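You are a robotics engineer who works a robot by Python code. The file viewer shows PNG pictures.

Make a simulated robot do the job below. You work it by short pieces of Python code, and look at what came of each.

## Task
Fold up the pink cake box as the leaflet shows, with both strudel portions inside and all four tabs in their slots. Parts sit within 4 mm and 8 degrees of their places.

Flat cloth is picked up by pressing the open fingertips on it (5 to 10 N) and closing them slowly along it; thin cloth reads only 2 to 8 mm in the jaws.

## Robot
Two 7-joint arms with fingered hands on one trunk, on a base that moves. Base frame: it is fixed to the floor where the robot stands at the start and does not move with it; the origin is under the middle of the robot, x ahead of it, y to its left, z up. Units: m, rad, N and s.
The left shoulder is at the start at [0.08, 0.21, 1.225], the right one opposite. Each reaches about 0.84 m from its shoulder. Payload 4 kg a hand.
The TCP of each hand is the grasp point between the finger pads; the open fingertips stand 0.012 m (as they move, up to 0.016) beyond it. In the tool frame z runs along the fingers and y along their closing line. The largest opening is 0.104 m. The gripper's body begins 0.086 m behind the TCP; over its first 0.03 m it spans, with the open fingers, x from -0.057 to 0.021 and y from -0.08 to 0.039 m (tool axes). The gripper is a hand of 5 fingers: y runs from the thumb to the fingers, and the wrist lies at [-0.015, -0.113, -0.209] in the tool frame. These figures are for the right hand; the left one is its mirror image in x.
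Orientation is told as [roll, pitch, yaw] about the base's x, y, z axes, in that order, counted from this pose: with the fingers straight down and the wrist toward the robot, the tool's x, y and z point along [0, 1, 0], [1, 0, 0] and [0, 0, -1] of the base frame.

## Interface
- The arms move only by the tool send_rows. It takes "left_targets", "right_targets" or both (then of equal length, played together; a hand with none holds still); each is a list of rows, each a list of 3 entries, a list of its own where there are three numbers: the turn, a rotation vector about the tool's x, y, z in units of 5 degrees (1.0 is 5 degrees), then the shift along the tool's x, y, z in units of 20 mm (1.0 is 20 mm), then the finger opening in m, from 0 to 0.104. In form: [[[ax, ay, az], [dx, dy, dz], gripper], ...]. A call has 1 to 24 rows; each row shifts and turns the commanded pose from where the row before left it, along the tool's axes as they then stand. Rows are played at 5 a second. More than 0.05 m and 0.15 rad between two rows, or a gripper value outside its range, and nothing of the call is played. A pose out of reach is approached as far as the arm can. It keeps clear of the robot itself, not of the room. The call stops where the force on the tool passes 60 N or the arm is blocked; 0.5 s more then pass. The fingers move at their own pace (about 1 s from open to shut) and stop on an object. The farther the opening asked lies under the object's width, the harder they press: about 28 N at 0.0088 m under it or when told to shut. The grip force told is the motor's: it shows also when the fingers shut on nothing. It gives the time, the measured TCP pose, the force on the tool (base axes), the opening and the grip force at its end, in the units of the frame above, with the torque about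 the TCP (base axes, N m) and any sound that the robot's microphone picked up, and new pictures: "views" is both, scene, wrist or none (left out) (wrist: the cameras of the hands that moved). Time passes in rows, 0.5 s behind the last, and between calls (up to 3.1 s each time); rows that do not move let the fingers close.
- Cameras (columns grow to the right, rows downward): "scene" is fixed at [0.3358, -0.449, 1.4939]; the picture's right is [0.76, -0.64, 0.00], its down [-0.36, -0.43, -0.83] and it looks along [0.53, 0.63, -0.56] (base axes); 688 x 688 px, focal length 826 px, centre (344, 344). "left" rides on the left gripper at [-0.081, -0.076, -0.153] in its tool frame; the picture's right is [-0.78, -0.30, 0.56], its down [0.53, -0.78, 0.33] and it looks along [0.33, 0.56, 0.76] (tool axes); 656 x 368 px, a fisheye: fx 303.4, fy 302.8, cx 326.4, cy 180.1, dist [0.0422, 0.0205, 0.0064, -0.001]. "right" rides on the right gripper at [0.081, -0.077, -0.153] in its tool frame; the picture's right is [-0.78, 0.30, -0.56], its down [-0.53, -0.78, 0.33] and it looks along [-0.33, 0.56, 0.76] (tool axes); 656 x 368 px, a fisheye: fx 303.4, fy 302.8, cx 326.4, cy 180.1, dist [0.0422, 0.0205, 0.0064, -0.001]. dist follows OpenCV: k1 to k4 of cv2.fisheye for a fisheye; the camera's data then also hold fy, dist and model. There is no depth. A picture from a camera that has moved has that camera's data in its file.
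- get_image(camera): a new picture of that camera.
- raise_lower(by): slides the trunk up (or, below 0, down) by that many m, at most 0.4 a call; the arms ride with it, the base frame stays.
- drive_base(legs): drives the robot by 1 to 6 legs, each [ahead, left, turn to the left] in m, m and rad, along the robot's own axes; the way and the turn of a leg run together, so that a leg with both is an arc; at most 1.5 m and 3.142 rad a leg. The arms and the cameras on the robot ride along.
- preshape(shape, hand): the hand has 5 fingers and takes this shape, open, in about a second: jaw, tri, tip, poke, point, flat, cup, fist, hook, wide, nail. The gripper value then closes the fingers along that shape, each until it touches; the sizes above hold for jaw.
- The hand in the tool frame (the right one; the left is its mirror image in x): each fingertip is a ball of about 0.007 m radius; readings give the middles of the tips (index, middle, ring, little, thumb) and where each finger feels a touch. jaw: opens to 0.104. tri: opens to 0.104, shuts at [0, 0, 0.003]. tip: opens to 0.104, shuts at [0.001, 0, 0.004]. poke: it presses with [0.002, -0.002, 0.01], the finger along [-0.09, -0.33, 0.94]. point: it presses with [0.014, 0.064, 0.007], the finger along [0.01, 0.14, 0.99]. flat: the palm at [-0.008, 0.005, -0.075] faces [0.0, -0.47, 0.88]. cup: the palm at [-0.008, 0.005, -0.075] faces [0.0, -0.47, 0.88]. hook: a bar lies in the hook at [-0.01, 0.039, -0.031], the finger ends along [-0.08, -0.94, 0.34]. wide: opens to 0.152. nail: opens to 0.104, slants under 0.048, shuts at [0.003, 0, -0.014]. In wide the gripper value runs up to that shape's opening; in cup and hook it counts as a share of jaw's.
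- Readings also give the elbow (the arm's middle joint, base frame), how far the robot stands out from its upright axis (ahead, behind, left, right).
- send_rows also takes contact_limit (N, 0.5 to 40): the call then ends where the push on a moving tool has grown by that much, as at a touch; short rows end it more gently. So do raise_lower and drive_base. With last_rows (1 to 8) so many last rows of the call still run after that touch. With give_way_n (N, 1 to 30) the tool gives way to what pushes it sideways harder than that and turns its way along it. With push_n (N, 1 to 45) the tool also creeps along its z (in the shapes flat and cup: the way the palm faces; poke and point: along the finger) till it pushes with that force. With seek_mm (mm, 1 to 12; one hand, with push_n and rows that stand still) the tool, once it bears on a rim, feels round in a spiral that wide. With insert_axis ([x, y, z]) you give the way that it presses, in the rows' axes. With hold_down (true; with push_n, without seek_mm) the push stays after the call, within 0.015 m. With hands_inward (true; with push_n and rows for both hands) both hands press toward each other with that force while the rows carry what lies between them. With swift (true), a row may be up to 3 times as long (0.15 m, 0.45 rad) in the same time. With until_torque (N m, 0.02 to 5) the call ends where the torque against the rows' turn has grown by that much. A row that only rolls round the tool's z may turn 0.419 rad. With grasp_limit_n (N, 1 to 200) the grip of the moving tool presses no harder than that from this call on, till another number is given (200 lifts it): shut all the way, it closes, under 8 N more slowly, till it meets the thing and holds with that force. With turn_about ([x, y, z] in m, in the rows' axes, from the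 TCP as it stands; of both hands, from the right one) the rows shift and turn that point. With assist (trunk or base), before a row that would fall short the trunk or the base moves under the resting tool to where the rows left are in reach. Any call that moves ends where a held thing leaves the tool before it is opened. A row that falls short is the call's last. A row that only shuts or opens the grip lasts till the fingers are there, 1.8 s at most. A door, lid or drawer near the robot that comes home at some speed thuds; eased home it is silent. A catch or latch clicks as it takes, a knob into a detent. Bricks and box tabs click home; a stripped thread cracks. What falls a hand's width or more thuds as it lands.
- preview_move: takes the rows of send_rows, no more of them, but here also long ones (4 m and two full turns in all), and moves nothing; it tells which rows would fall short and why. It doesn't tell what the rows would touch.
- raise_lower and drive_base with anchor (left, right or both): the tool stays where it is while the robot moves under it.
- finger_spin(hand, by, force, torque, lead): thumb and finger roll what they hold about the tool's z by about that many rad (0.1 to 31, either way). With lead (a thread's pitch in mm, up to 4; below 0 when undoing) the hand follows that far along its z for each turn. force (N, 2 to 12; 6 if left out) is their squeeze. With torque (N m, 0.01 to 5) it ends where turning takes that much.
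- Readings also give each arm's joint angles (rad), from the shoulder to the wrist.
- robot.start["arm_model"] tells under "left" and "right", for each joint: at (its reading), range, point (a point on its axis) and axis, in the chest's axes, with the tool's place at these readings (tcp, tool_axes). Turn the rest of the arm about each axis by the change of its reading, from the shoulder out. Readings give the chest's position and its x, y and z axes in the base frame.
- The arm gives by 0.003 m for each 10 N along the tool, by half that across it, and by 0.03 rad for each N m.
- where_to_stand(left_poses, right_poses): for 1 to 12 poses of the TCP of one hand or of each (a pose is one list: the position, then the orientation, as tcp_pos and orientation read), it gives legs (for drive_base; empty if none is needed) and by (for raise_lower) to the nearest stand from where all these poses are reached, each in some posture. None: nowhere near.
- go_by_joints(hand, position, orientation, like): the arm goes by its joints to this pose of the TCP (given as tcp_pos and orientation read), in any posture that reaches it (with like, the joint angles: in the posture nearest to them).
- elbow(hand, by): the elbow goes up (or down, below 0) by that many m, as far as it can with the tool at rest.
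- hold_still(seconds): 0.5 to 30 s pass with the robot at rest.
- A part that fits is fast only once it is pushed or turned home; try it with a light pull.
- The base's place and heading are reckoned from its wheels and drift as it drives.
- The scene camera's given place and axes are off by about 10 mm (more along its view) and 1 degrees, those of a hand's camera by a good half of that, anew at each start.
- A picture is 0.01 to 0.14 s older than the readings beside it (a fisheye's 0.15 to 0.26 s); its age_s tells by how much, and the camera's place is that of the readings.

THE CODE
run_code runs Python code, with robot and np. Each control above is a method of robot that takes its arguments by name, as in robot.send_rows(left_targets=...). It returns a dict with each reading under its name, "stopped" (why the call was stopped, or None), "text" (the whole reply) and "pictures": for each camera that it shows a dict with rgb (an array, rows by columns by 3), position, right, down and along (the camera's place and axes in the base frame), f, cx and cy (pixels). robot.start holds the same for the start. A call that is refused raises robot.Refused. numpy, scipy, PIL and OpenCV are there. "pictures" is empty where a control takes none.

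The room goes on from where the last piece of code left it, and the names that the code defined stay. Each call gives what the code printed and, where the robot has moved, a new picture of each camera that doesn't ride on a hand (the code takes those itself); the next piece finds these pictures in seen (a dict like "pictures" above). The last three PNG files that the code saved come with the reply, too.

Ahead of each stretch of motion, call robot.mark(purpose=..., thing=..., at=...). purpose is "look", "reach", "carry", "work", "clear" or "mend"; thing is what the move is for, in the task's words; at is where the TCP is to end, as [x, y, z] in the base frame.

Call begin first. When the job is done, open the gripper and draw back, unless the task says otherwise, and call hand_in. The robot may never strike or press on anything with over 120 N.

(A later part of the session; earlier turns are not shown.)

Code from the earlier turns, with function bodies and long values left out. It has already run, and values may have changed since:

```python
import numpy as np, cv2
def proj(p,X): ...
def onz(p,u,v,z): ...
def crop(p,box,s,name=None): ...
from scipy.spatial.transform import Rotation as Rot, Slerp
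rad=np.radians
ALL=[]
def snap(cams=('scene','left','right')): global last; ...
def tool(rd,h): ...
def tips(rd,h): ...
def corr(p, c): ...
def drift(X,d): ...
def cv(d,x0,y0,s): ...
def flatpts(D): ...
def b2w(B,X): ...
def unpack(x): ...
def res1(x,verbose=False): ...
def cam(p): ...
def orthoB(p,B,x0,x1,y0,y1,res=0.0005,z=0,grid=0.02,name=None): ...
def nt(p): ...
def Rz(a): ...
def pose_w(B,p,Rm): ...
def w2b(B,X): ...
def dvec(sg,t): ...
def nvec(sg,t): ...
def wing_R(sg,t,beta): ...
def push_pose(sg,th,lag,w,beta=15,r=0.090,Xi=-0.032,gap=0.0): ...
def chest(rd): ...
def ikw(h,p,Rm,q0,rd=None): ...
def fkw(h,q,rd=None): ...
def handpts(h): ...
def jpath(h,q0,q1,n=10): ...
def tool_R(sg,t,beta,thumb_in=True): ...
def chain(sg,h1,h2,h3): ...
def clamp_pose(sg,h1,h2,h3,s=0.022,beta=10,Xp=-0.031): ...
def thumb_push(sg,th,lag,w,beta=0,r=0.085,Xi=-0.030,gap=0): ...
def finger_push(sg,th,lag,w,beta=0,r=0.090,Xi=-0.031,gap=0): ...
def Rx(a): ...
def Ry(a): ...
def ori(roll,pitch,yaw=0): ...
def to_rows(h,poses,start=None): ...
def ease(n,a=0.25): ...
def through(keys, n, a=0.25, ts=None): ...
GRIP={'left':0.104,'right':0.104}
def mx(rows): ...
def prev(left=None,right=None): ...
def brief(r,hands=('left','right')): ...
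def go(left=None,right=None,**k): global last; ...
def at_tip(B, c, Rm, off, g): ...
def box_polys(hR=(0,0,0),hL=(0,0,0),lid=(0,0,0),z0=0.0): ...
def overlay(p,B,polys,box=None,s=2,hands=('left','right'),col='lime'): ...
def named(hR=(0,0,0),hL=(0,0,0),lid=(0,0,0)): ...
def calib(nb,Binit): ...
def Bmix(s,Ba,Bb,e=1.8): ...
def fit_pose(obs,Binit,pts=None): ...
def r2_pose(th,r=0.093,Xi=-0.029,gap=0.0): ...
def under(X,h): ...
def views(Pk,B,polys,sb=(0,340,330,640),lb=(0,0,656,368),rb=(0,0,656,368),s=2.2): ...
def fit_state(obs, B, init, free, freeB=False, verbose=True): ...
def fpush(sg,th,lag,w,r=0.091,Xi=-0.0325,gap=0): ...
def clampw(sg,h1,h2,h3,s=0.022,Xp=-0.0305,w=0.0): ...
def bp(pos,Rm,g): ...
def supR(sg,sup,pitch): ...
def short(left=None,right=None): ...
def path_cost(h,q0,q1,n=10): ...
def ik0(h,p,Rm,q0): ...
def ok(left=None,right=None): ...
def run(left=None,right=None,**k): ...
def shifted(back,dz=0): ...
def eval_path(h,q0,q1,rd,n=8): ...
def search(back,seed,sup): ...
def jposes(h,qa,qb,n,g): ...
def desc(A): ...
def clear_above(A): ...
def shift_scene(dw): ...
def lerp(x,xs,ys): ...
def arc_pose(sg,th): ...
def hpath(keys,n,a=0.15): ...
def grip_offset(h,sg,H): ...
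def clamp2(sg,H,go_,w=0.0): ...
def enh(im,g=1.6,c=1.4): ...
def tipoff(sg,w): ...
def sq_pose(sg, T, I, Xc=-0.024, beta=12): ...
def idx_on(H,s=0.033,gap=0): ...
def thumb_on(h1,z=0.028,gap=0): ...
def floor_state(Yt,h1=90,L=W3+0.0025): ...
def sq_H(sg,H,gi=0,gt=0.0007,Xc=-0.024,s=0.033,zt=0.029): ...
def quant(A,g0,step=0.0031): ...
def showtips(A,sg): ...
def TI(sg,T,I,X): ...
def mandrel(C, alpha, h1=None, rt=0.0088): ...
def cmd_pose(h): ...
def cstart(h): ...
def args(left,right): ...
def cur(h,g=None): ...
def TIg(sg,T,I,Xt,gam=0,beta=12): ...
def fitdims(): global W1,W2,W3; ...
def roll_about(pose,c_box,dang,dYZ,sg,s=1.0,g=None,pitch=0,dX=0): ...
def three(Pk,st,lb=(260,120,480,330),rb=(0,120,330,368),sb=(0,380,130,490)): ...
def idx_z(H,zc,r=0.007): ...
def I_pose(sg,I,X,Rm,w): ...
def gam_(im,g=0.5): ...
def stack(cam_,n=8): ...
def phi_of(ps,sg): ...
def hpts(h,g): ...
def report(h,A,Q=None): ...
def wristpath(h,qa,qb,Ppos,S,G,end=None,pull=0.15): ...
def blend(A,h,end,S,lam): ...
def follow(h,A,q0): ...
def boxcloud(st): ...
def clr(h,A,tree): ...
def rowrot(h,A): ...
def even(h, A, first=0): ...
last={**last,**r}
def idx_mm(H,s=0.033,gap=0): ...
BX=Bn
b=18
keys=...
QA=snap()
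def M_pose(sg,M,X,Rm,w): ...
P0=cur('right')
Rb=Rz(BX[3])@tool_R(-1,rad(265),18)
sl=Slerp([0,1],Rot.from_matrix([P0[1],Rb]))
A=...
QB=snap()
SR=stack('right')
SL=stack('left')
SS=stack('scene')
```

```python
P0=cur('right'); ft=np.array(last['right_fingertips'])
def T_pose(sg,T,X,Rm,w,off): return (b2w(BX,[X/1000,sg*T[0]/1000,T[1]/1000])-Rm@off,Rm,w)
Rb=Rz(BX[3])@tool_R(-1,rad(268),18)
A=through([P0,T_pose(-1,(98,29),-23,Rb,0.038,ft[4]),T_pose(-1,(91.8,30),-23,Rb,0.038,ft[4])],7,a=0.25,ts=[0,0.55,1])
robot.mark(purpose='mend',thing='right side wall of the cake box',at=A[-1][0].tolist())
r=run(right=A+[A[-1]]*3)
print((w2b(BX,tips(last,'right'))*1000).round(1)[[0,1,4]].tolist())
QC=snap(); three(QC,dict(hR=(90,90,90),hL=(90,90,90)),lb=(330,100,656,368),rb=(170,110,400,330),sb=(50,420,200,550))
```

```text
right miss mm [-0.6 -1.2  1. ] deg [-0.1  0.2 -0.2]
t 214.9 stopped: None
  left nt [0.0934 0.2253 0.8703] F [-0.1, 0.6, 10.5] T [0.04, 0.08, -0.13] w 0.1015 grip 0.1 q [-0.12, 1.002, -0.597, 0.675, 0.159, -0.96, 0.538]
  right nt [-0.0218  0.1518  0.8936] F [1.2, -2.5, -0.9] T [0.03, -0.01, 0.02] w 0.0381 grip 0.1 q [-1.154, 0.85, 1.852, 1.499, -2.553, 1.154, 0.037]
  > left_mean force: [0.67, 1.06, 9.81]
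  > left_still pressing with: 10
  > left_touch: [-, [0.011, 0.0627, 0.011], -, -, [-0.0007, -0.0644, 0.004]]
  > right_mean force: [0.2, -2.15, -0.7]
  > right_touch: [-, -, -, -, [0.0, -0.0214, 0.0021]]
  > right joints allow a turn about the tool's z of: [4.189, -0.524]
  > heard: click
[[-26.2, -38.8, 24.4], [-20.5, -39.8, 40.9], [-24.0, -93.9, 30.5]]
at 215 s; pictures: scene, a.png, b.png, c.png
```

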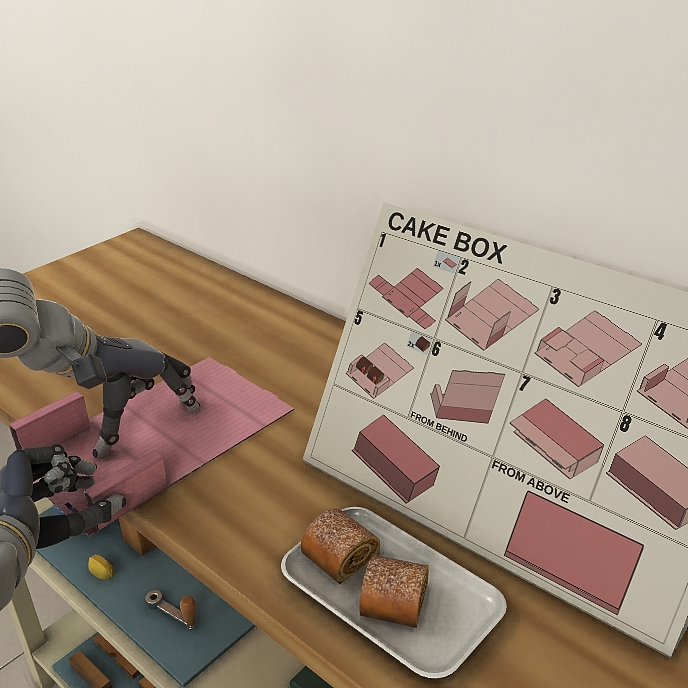

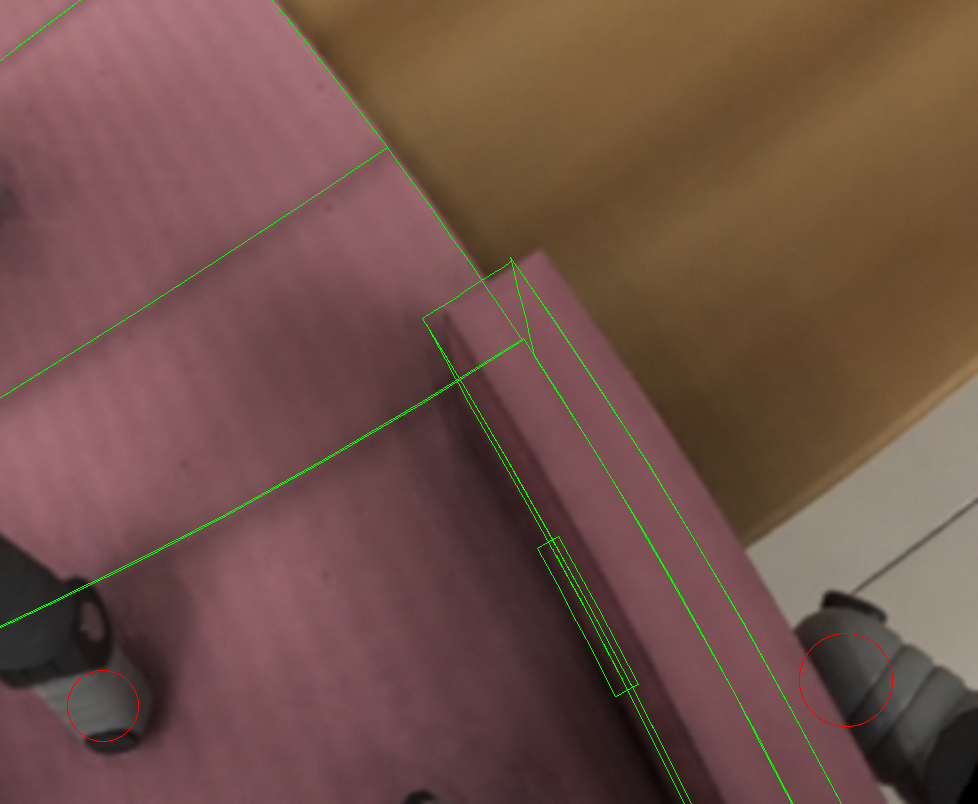

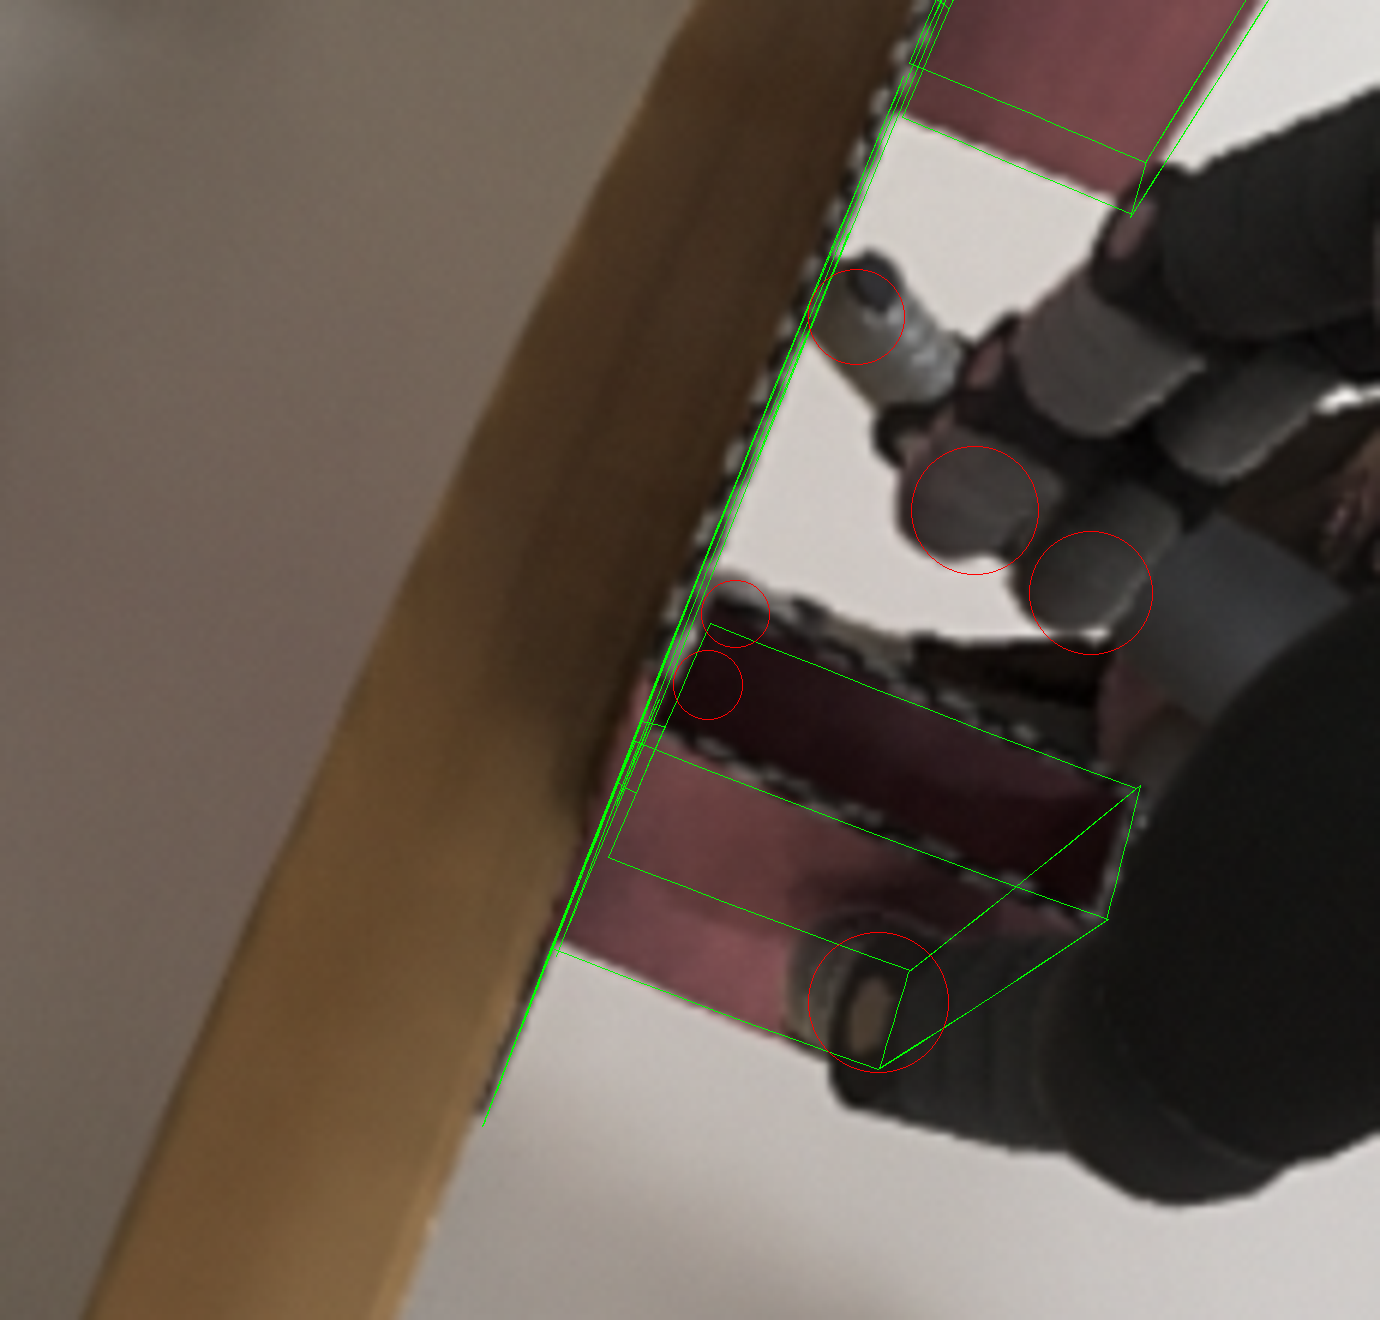

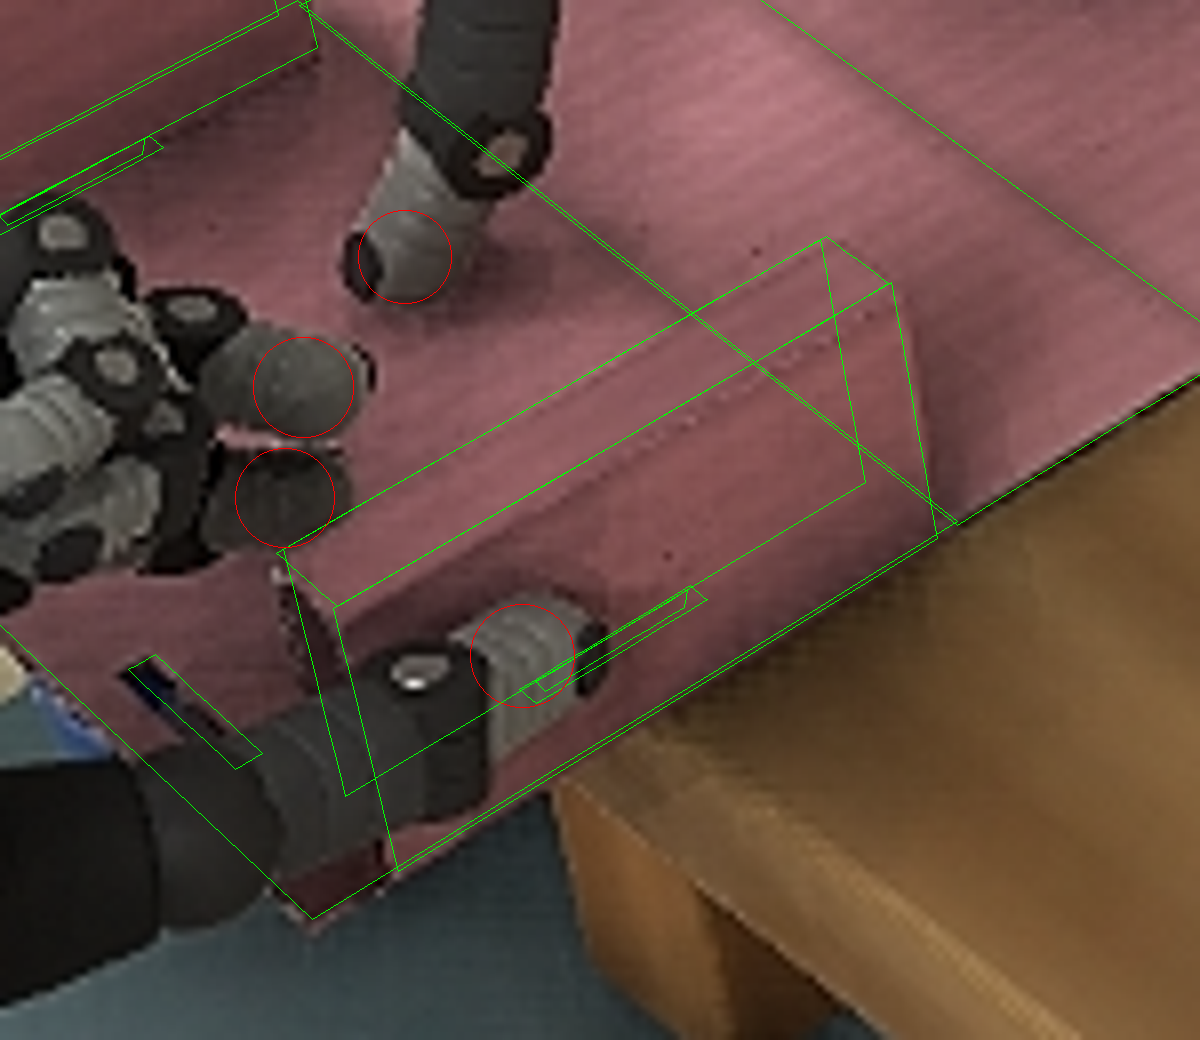

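```python
P0=cur('right'); YW=Rz(BX[3])@np.array([0,1.,0]); XW=Rz(BX[3])@np.array([1.,0,0])
A=[(P0[0]+YW*d,P0[1],0.038) for d in (0.0012,0.0024,0.0034,0.0034,0.0034)]
r=run(right=A)
print((w2b(BX,tips(last,'right'))*1000).round(1)[[0,1,4]].tolist())
QD=snap(); three(QD,dict(hR=(90,90,90),hL=(90,90,90)),lb=(330,100,656,368),rb=(170,110,400,330),sb=(50,420,200,550))
```

```text
right miss mm [-0.1 -1.9  0.8] deg [-0.1 -0.  -0.2]
t 216.3 stopped: None
  left nt [0.0932 0.2255 0.8705] F [-0.7, 1.9, 11.0] T [0.08, -0.05, -0.12] w 0.1021 grip 0.0 q [-0.119, 1.0, -0.599, 0.677, 0.155, -0.956, 0.539]
  right nt [-0.0207  0.1546  0.8937] F [-0.3, -4.4, 0.2] T [-0.01, 0.02, -0.02] w 0.0366 grip 0.0 q [-1.161, 0.852, 1.852, 1.496, -2.555, 1.143, 0.037]
  > left_mean force: [0.4, 1.41, 10.24]
  > left_still pressing with: 10
  > left_touch: [-, [0.0108, 0.0626, 0.0123], -, -, [0.0011, -0.0644, 0.0038]]
  > right_mean force: [-0.22, -3.44, -0.38]
  > right_touch: [-, -, -, -, [-0.0003, -0.0215, 0.0022]]
  > right joints allow a turn about the tool's z of: [4.189, -0.524]
[[-25.1, -36.0, 24.5], [-19.5, -37.0, 40.9], [-23.1, -89.7, 30.2]]
at 216 s; pictures: scene, a.png, b.png, c.png
```

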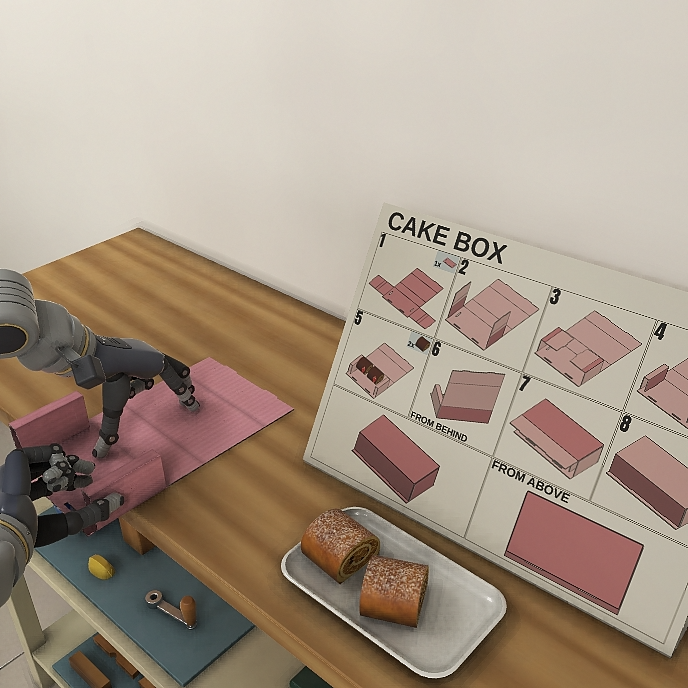

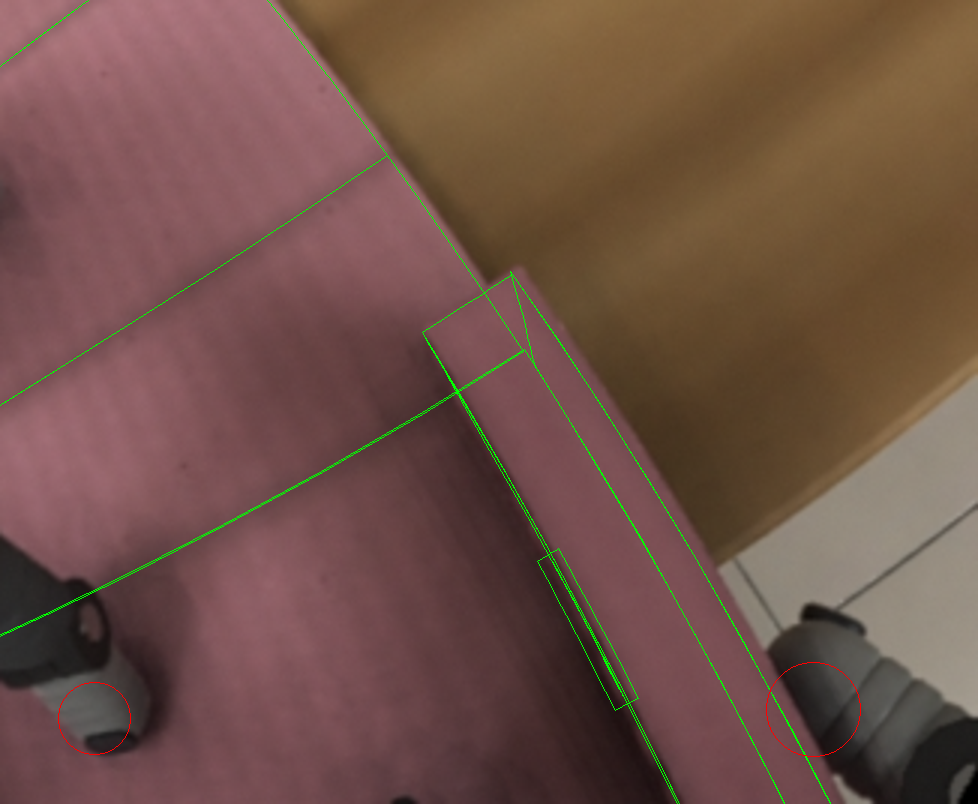

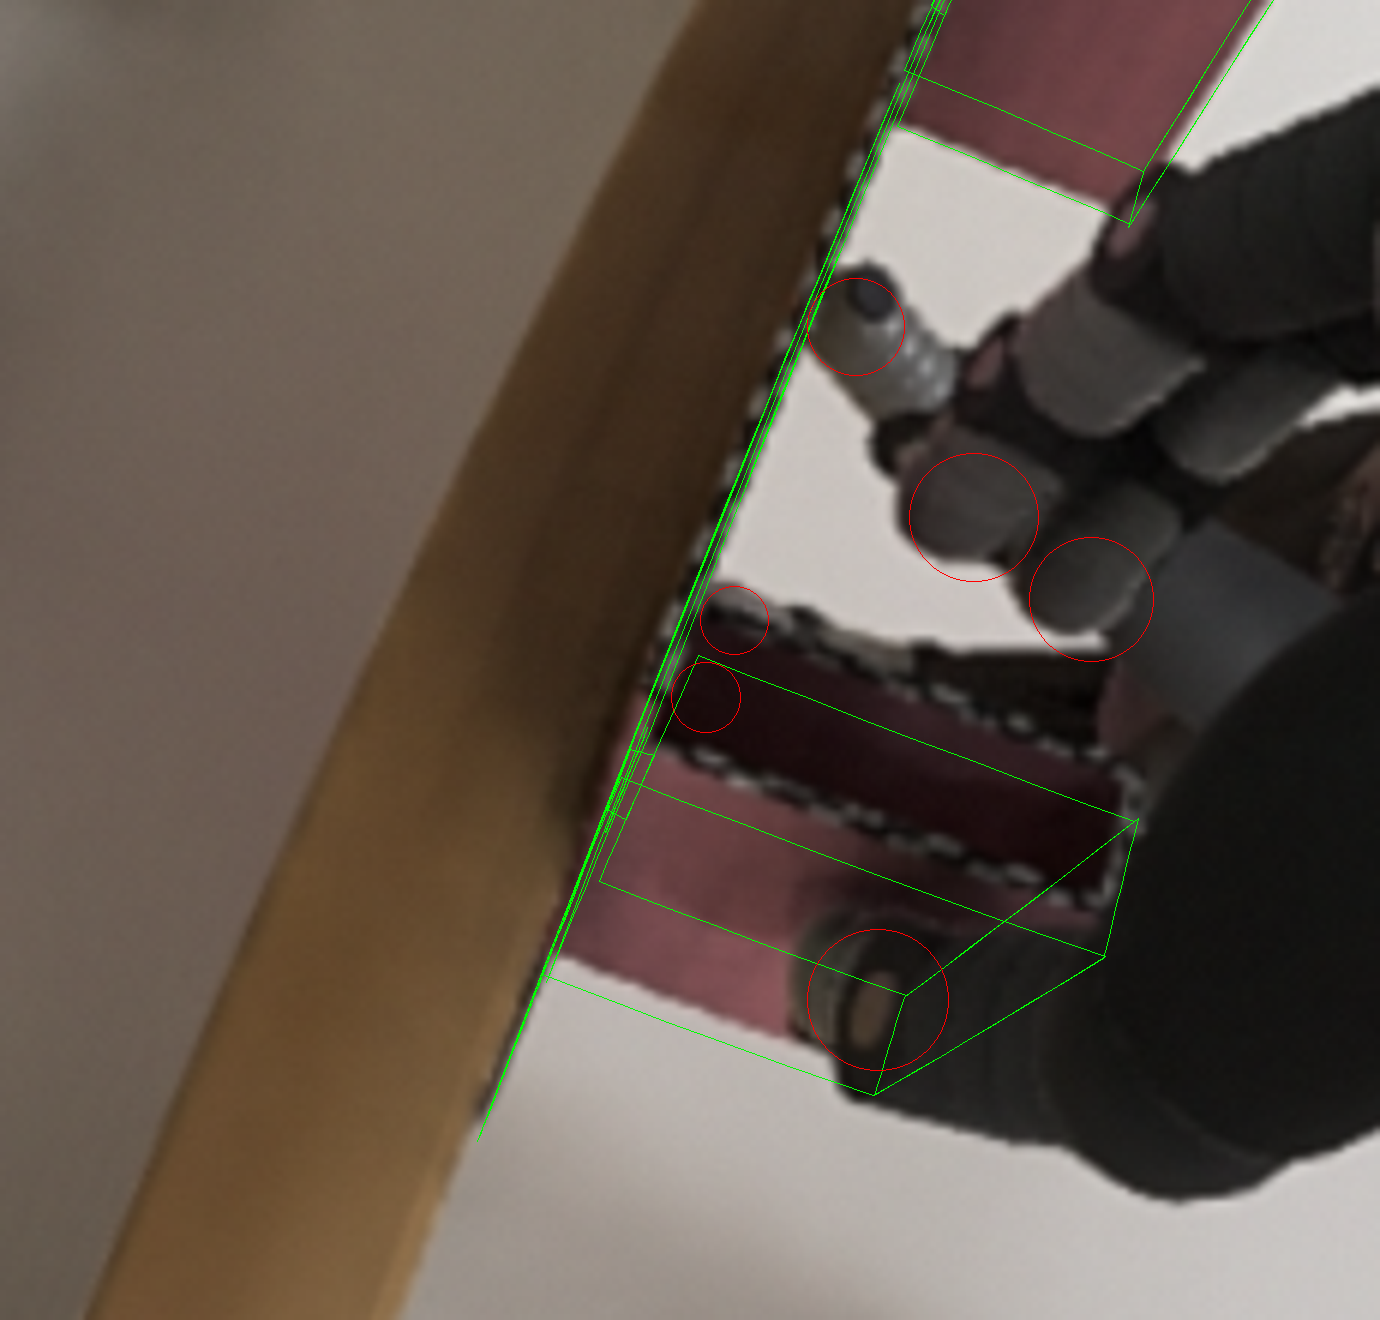

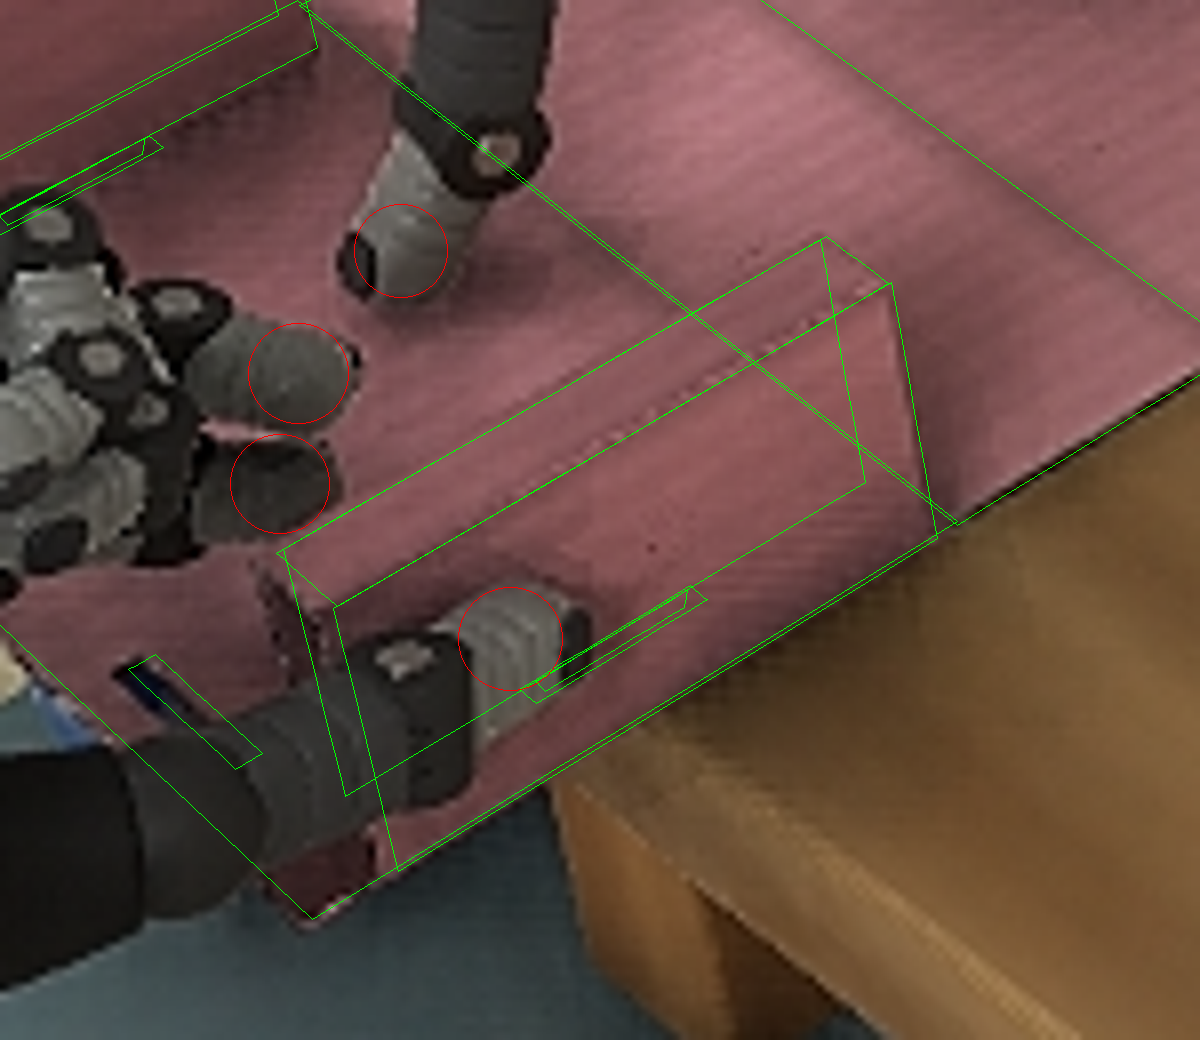

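```python
P0=cur('right')
A=[(P0[0]-YW*d,P0[1],0.038) for d in (0.002,0.0055,0.009,0.011)]
r=run(right=A)
print((w2b(BX,tips(last,'right'))*1000).round(1)[[0,1,4]].tolist())
QE=snap(); three(QE,dict(hR=(90,90,90),hL=(90,90,90)),lb=(330,100,656,368),rb=(170,110,400,330),sb=(50,420,200,550))
```

```text
right miss mm [ 0.2  0.4 -0.6] deg [-0.   0.1  0.3]
t 217.5 stopped: None
  left nt [0.0932 0.2257 0.8706] F [0.3, 0.7, 10.7] T [0.06, -0.01, -0.1] w 0.1021 grip 0.1 q [-0.119, 1.0, -0.599, 0.679, 0.155, -0.958, 0.541]
  right nt [-0.0208  0.1453  0.8931] F [0.4, 0.2, -0.2] T [-0.04, 0.02, 0.0] w 0.0367 grip 0.0 q [-1.138, 0.836, 1.841, 1.499, -2.548, 1.169, 0.045]
  > left_still pressing with: 10
  > left_touch: [-, [0.0113, 0.0619, 0.0127], -, -, [0.001, -0.0638, 0.0039]]
  > right joints allow a turn about the tool's z of: [4.189, -0.524]
[[-25.0, -45.3, 23.9], [-19.4, -46.2, 40.3], [-23.3, -95.2, 29.1]]
at 217 s; pictures: scene, a.png, b.png, c.png
```

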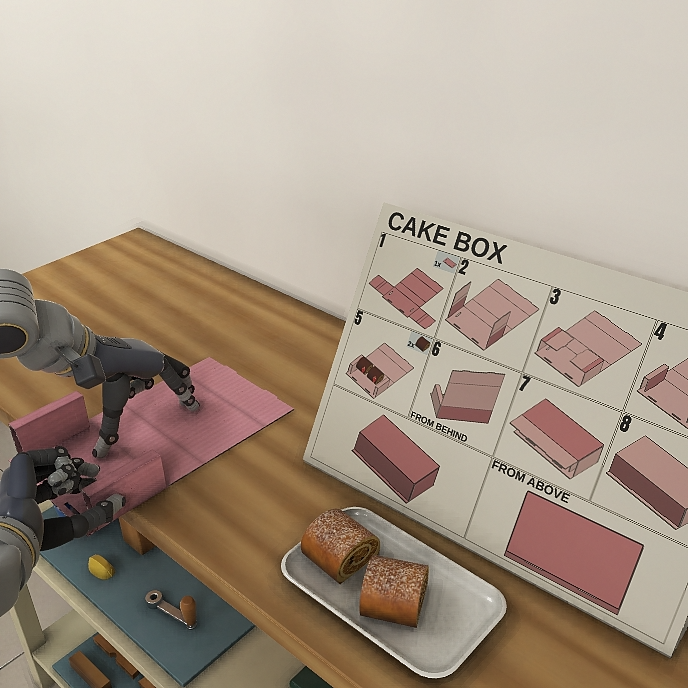

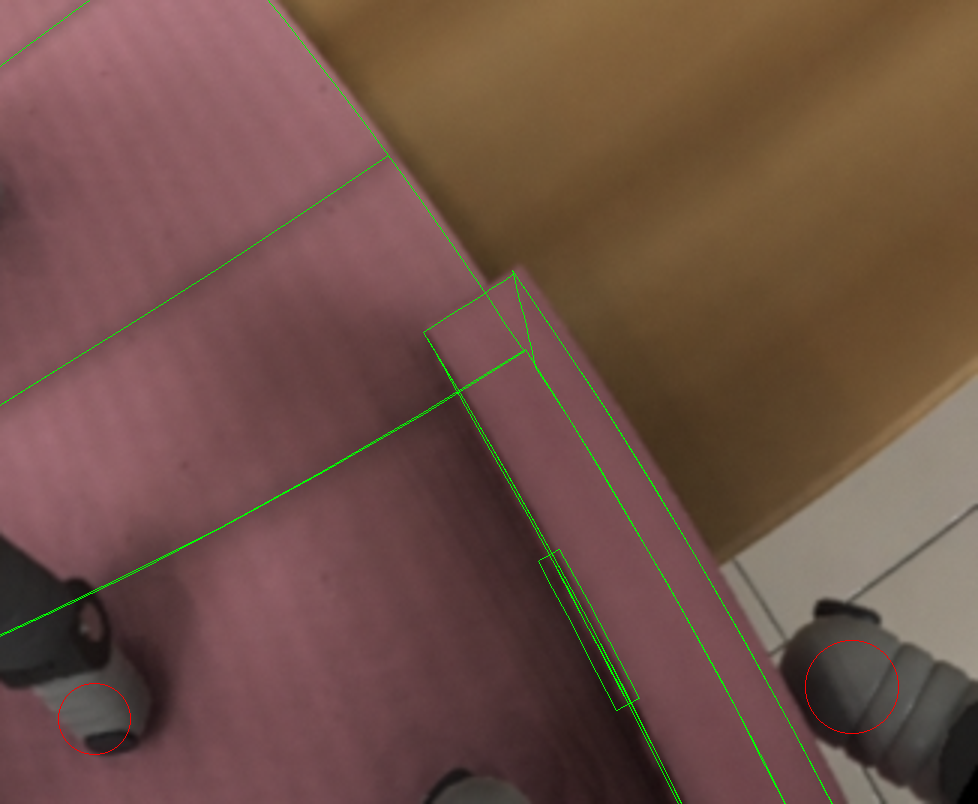

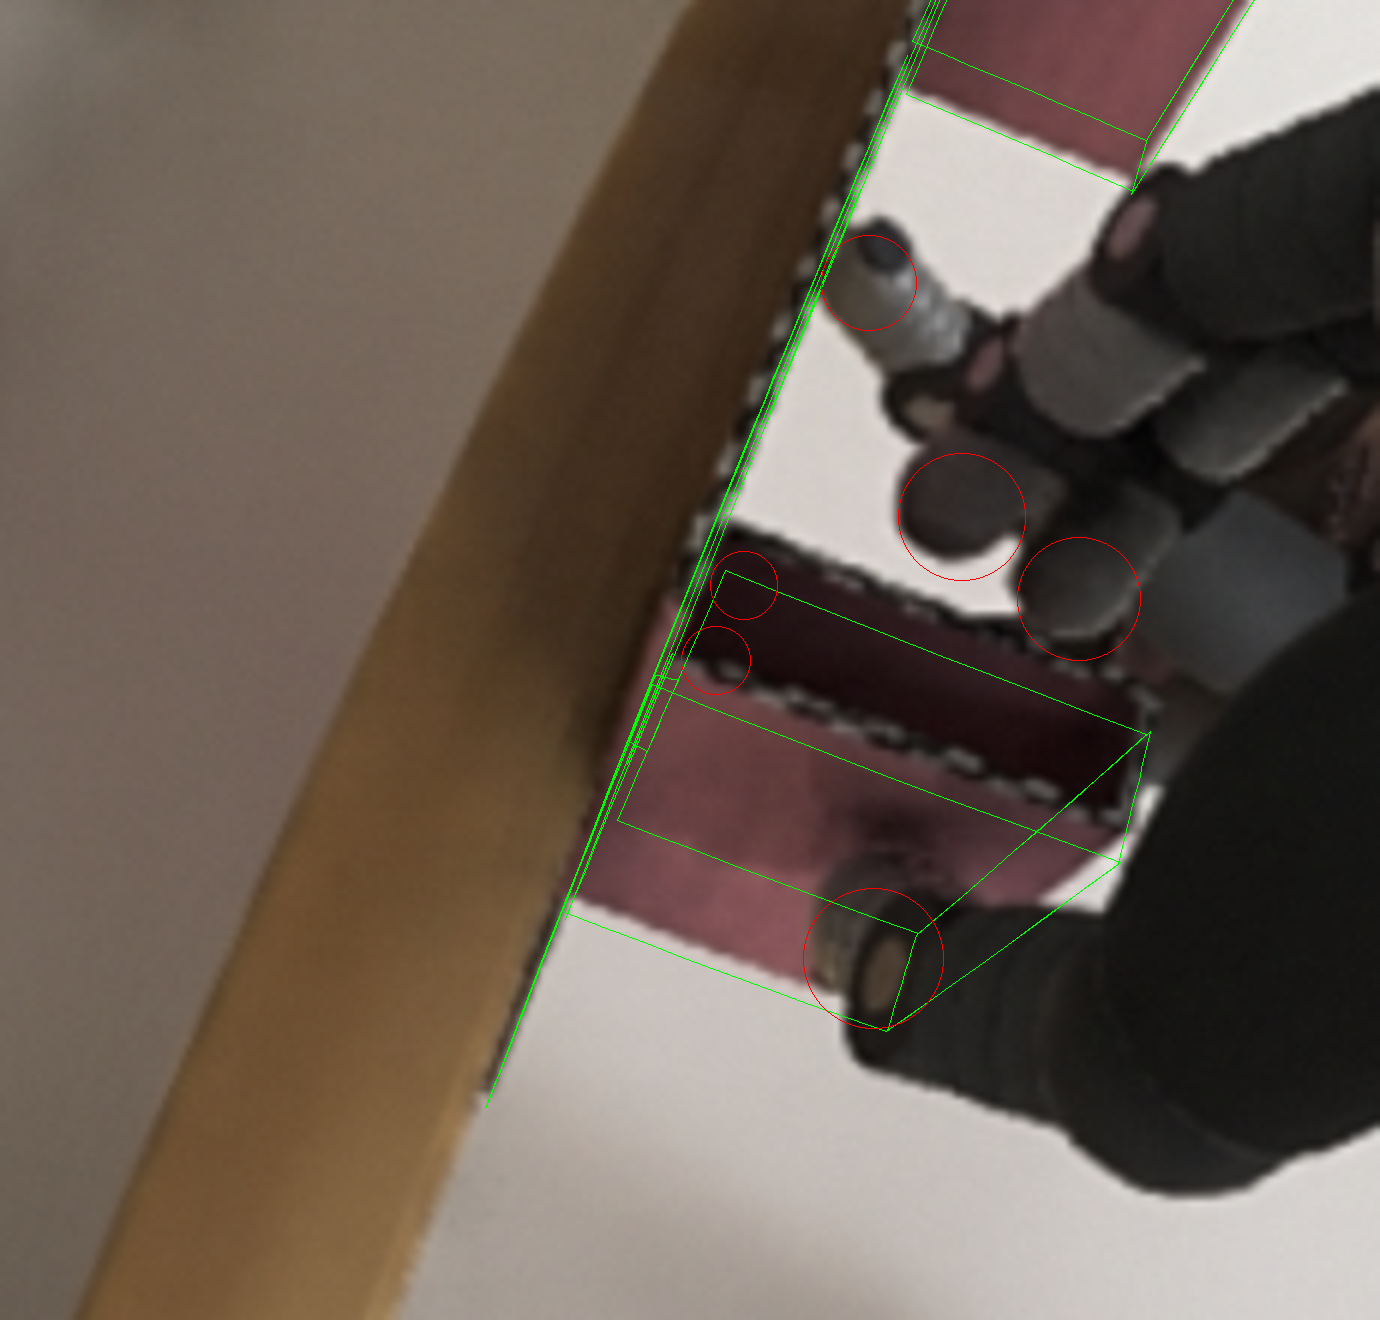

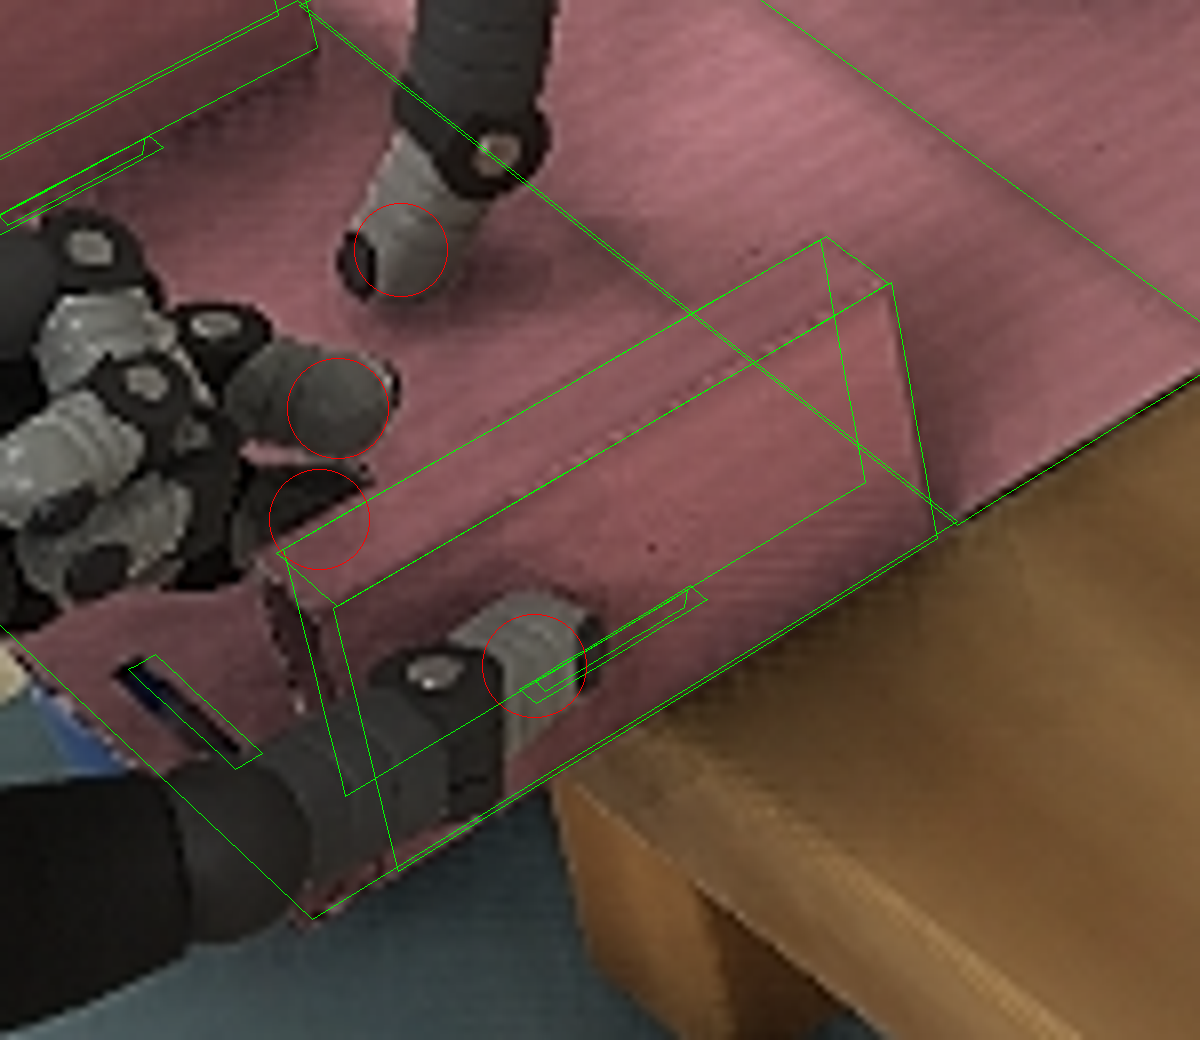

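```python
SS=stack('scene')
crop(SS,(275,490,455,650),7).save('a.png')
crop(SS,(325,310,445,410),10).save('b.png')
c=cam(SS); ZT=0.8599
for nm,(u,v) in dict(leafL=(303,460),leafR=(672,657),trayFL=(282,568),trayBL=(352,507),trayBR=(506,600),trayFR=(440,676)).items():
    print(nm,nt(onz(c,u,v,ZT+(0.012 if 'tray' in nm else 0))).round(3))
print(len(ALL))
out=[]
for i,Pk in enumerate(ALL):
    for cn in ('left','right'):
        if cn in Pk:
            cc=cam(Pk[cn]); X=np.array([0.72,-0.04,0.885]); d=X-cc['position']
            if d@cc['along']>0.05:
                u=proj(cc,X)
                if 20<u[0]<636 and 20<u[1]<348: out.append((i,cn,u.round().tolist(),round(np.linalg.norm(d),2),cc['position'].round(2).tolist(),Pk[cn]['read'].get('robot x, y, heading')))
for o in out: print(o)
```

```text
leafL [0.178 0.05  0.86 ]
leafR [ 0.205 -0.373  0.86 ]
trayFL [ 0.044 -0.054  0.872]
trayBL [ 0.15  -0.05   0.872]
trayBR [ 0.153 -0.236  0.872]
trayFR [ 0.05  -0.238  0.872]
41
(0, 'left', [509.0, 34.0], np.float64(0.6), [0.37, 0.19, 1.3], [-0.0023, 0.0043, -0.004])
(0, 'right', [256.0, 165.0], np.float64(0.48), [0.48, 0.02, 1.3], [-0.0023, 0.0043, -0.004])
(1, 'right', [378.0, 288.0], np.float64(0.56), [0.51, 0.29, 1.3], [0.0422, 0.2124, 0.12])
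(2, 'right', [378.0, 288.0], np.float64(0.56), [0.51, 0.29, 1.3], [0.0422, 0.2123, 0.12])
(3, 'right', [432.0, 166.0], np.float64(0.38), [0.38, 0.11, 0.97], [0.0422, 0.2123, 0.12])
(4, 'right', [432.0, 166.0], np.float64(0.38), [0.38, 0.11, 0.97], [0.0422, 0.2123, 0.12])
(5, 'right', [432.0, 166.0], np.float64(0.39), [0.38, 0.11, 0.97], [0.0422, 0.2123, 0.12])
(6, 'right', [432.0, 166.0], np.float64(0.38), [0.38, 0.11, 0.97], [0.0422, 0.2123, 0.12])
(7, 'right', [432.0, 166.0], np.float64(0.39), [0.38, 0.11, 0.97], [0.0423, 0.2123, 0.12])
(8, 'right', [432.0, 166.0], np.float64(0.39), [0.38, 0.11, 0.98], [0.0422, 0.2123, 0.12])
(9, 'right', [431.0, 167.0], np.float64(0.39), [0.38, 0.11, 0.98], [0.0421, 0.2123, 0.12])
(10, 'right', [476.0, 200.0], np.float64(0.37), [0.44, 0.12, 1.06], [0.0422, 0.2123, 0.12])
(11, 'right', [568.0, 126.0], np.float64(0.4), [0.44, 0.17, 1.07], [0.0422, 0.2123, 0.12])
(12, 'right', [444.0, 291.0], np.float64(0.43), [0.52, 0.18, 1.19], [0.0422, 0.2123, 0.12])
(13, 'right', [485.0, 327.0], np.float64(0.46), [0.56, 0.32, 1.12], [0.0422, 0.2123, 0.12])
(14, 'right', [546.0, 320.0], np.float64(0.45), [0.57, 0.36, 1.02], [-0.0429, 0.1981, 0.124])
(15, 'right', [548.0, 320.0], np.float64(0.44), [0.57, 0.36, 1.02], [-0.0428, 0.1981, 0.124])
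(16, 'right', [547.0, 321.0], np.float64(0.44), [0.57, 0.36, 1.02], [-0.0428, 0.1981, 0.124])
(17, 'left', [624.0, 88.0], np.float64(0.49), [0.37, 0.29, 0.81], [-0.0428, 0.1981, 0.124])
(17, 'right', [547.0, 321.0], np.float64(0.45), [0.57, 0.36, 1.02], [-0.0428, 0.1981, 0.124])
(18, 'left', [630.0, 93.0], np.float64(0.49), [0.37, 0.29, 0.81], [-0.0428, 0.1981, 0.124])
(18, 'right', [547.0, 321.0], np.float64(0.45), [0.57, 0.36, 1.02], [-0.0428, 0.1981, 0.124])
(19, 'left', [442.0, 30.0], np.float64(0.55), [0.36, 0.36, 0.8], [-0.0428, 0.1981, 0.124])
(19, 'right', [547.0, 321.0], np.float64(0.45), [0.57, 0.36, 1.02], [-0.0428, 0.1981, 0.124])
(20, 'left', [443.0, 30.0], np.float64(0.55), [0.36, 0.36, 0.8], [-0.0428, 0.1981, 0.124])
(20, 'right', [547.0, 321.0], np.float64(0.45), [0.57, 0.36, 1.02], [-0.0428, 0.1981, 0.124])
(21, 'left', [546.0, 50.0], np.float64(0.56), [0.33, 0.36, 0.83], [-0.0428, 0.1981, 0.124])
(21, 'right', [547.0, 322.0], np.float64(0.45), [0.57, 0.36, 1.02], [-0.0428, 0.1981, 0.124])
(22, 'left', [282.0, 72.0], np.float64(0.59), [0.36, 0.42, 0.85], [-0.0428, 0.1981, 0.124])
(22, 'right', [546.0, 321.0], np.float64(0.44), [0.57, 0.36, 1.02], [-0.0428, 0.1981, 0.124])
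(23, 'left', [482.0, 42.0], np.float64(0.55), [0.33, 0.35, 0.82], [-0.0428, 0.1981, 0.124])
(23, 'right', [545.0, 318.0], np.float64(0.45), [0.57, 0.36, 1.02], [-0.0428, 0.1981, 0.124])
(24, 'right', [546.0, 321.0], np.float64(0.45), [0.57, 0.36, 1.02], [-0.0428, 0.1981, 0.124])
(25, 'left', [204.0, 71.0], np.float64(0.56), [0.35, 0.38, 0.86], [-0.0428, 0.1981, 0.124])
(25, 'right', [546.0, 320.0], np.float64(0.45), [0.57, 0.36, 1.02], [-0.0428, 0.1981, 0.124])
(26, 'left', [172.0, 113.0], np.float64(0.56), [0.34, 0.38, 0.9], [-0.0428, 0.1981, 0.124])
(26, 'right', [547.0, 319.0], np.float64(0.45), [0.57, 0.36, 1.02], [-0.0428, 0.1981, 0.124])
(27, 'left', [309.0, 73.0], np.float64(0.6), [0.33, 0.41, 0.86], [-0.0428, 0.1981, 0.124])
(27, 'right', [546.0, 322.0], np.float64(0.45), [0.57, 0.36, 1.02], [-0.0428, 0.1981, 0.124])
(28, 'left', [265.0, 82.0], np.float64(0.59), [0.36, 0.43, 0.86], [-0.0428, 0.1981, 0.124])
(28, 'right', [546.0, 322.0], np.float64(0.45), [0.57, 0.36, 1.02], [-0.0428, 0.1981, 0.124])
(29, 'left', [275.0, 92.0], np.float64(0.61), [0.33, 0.43, 0.87], [-0.0428, 0.1981, 0.124])
(29, 'right', [546.0, 320.0], np.float64(0.44), [0.57, 0.35, 1.02], [-0.0428, 0.1981, 0.124])
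(30, 'left', [299.0, 52.0], np.float64(0.61), [0.36, 0.45, 0.87], [-0.0428, 0.1981, 0.124])
(30, 'right', [545.0, 321.0], np.float64(0.44), [0.57, 0.35, 1.02], [-0.0428, 0.1981, 0.124])
(31, 'left', [365.0, 50.0], np.float64(0.6), [0.32, 0.42, 0.86], [-0.0428, 0.1981, 0.124])
(31, 'right', [545.0, 321.0], np.float64(0.44), [0.57, 0.35, 1.02], [-0.0428, 0.1981, 0.124])
(32, 'right', [410.0, 210.0], np.float64(0.48), [0.35, 0.26, 0.91], [-0.0428, 0.1981, 0.124])
at 217 s; pictures: a.png, b.png
```

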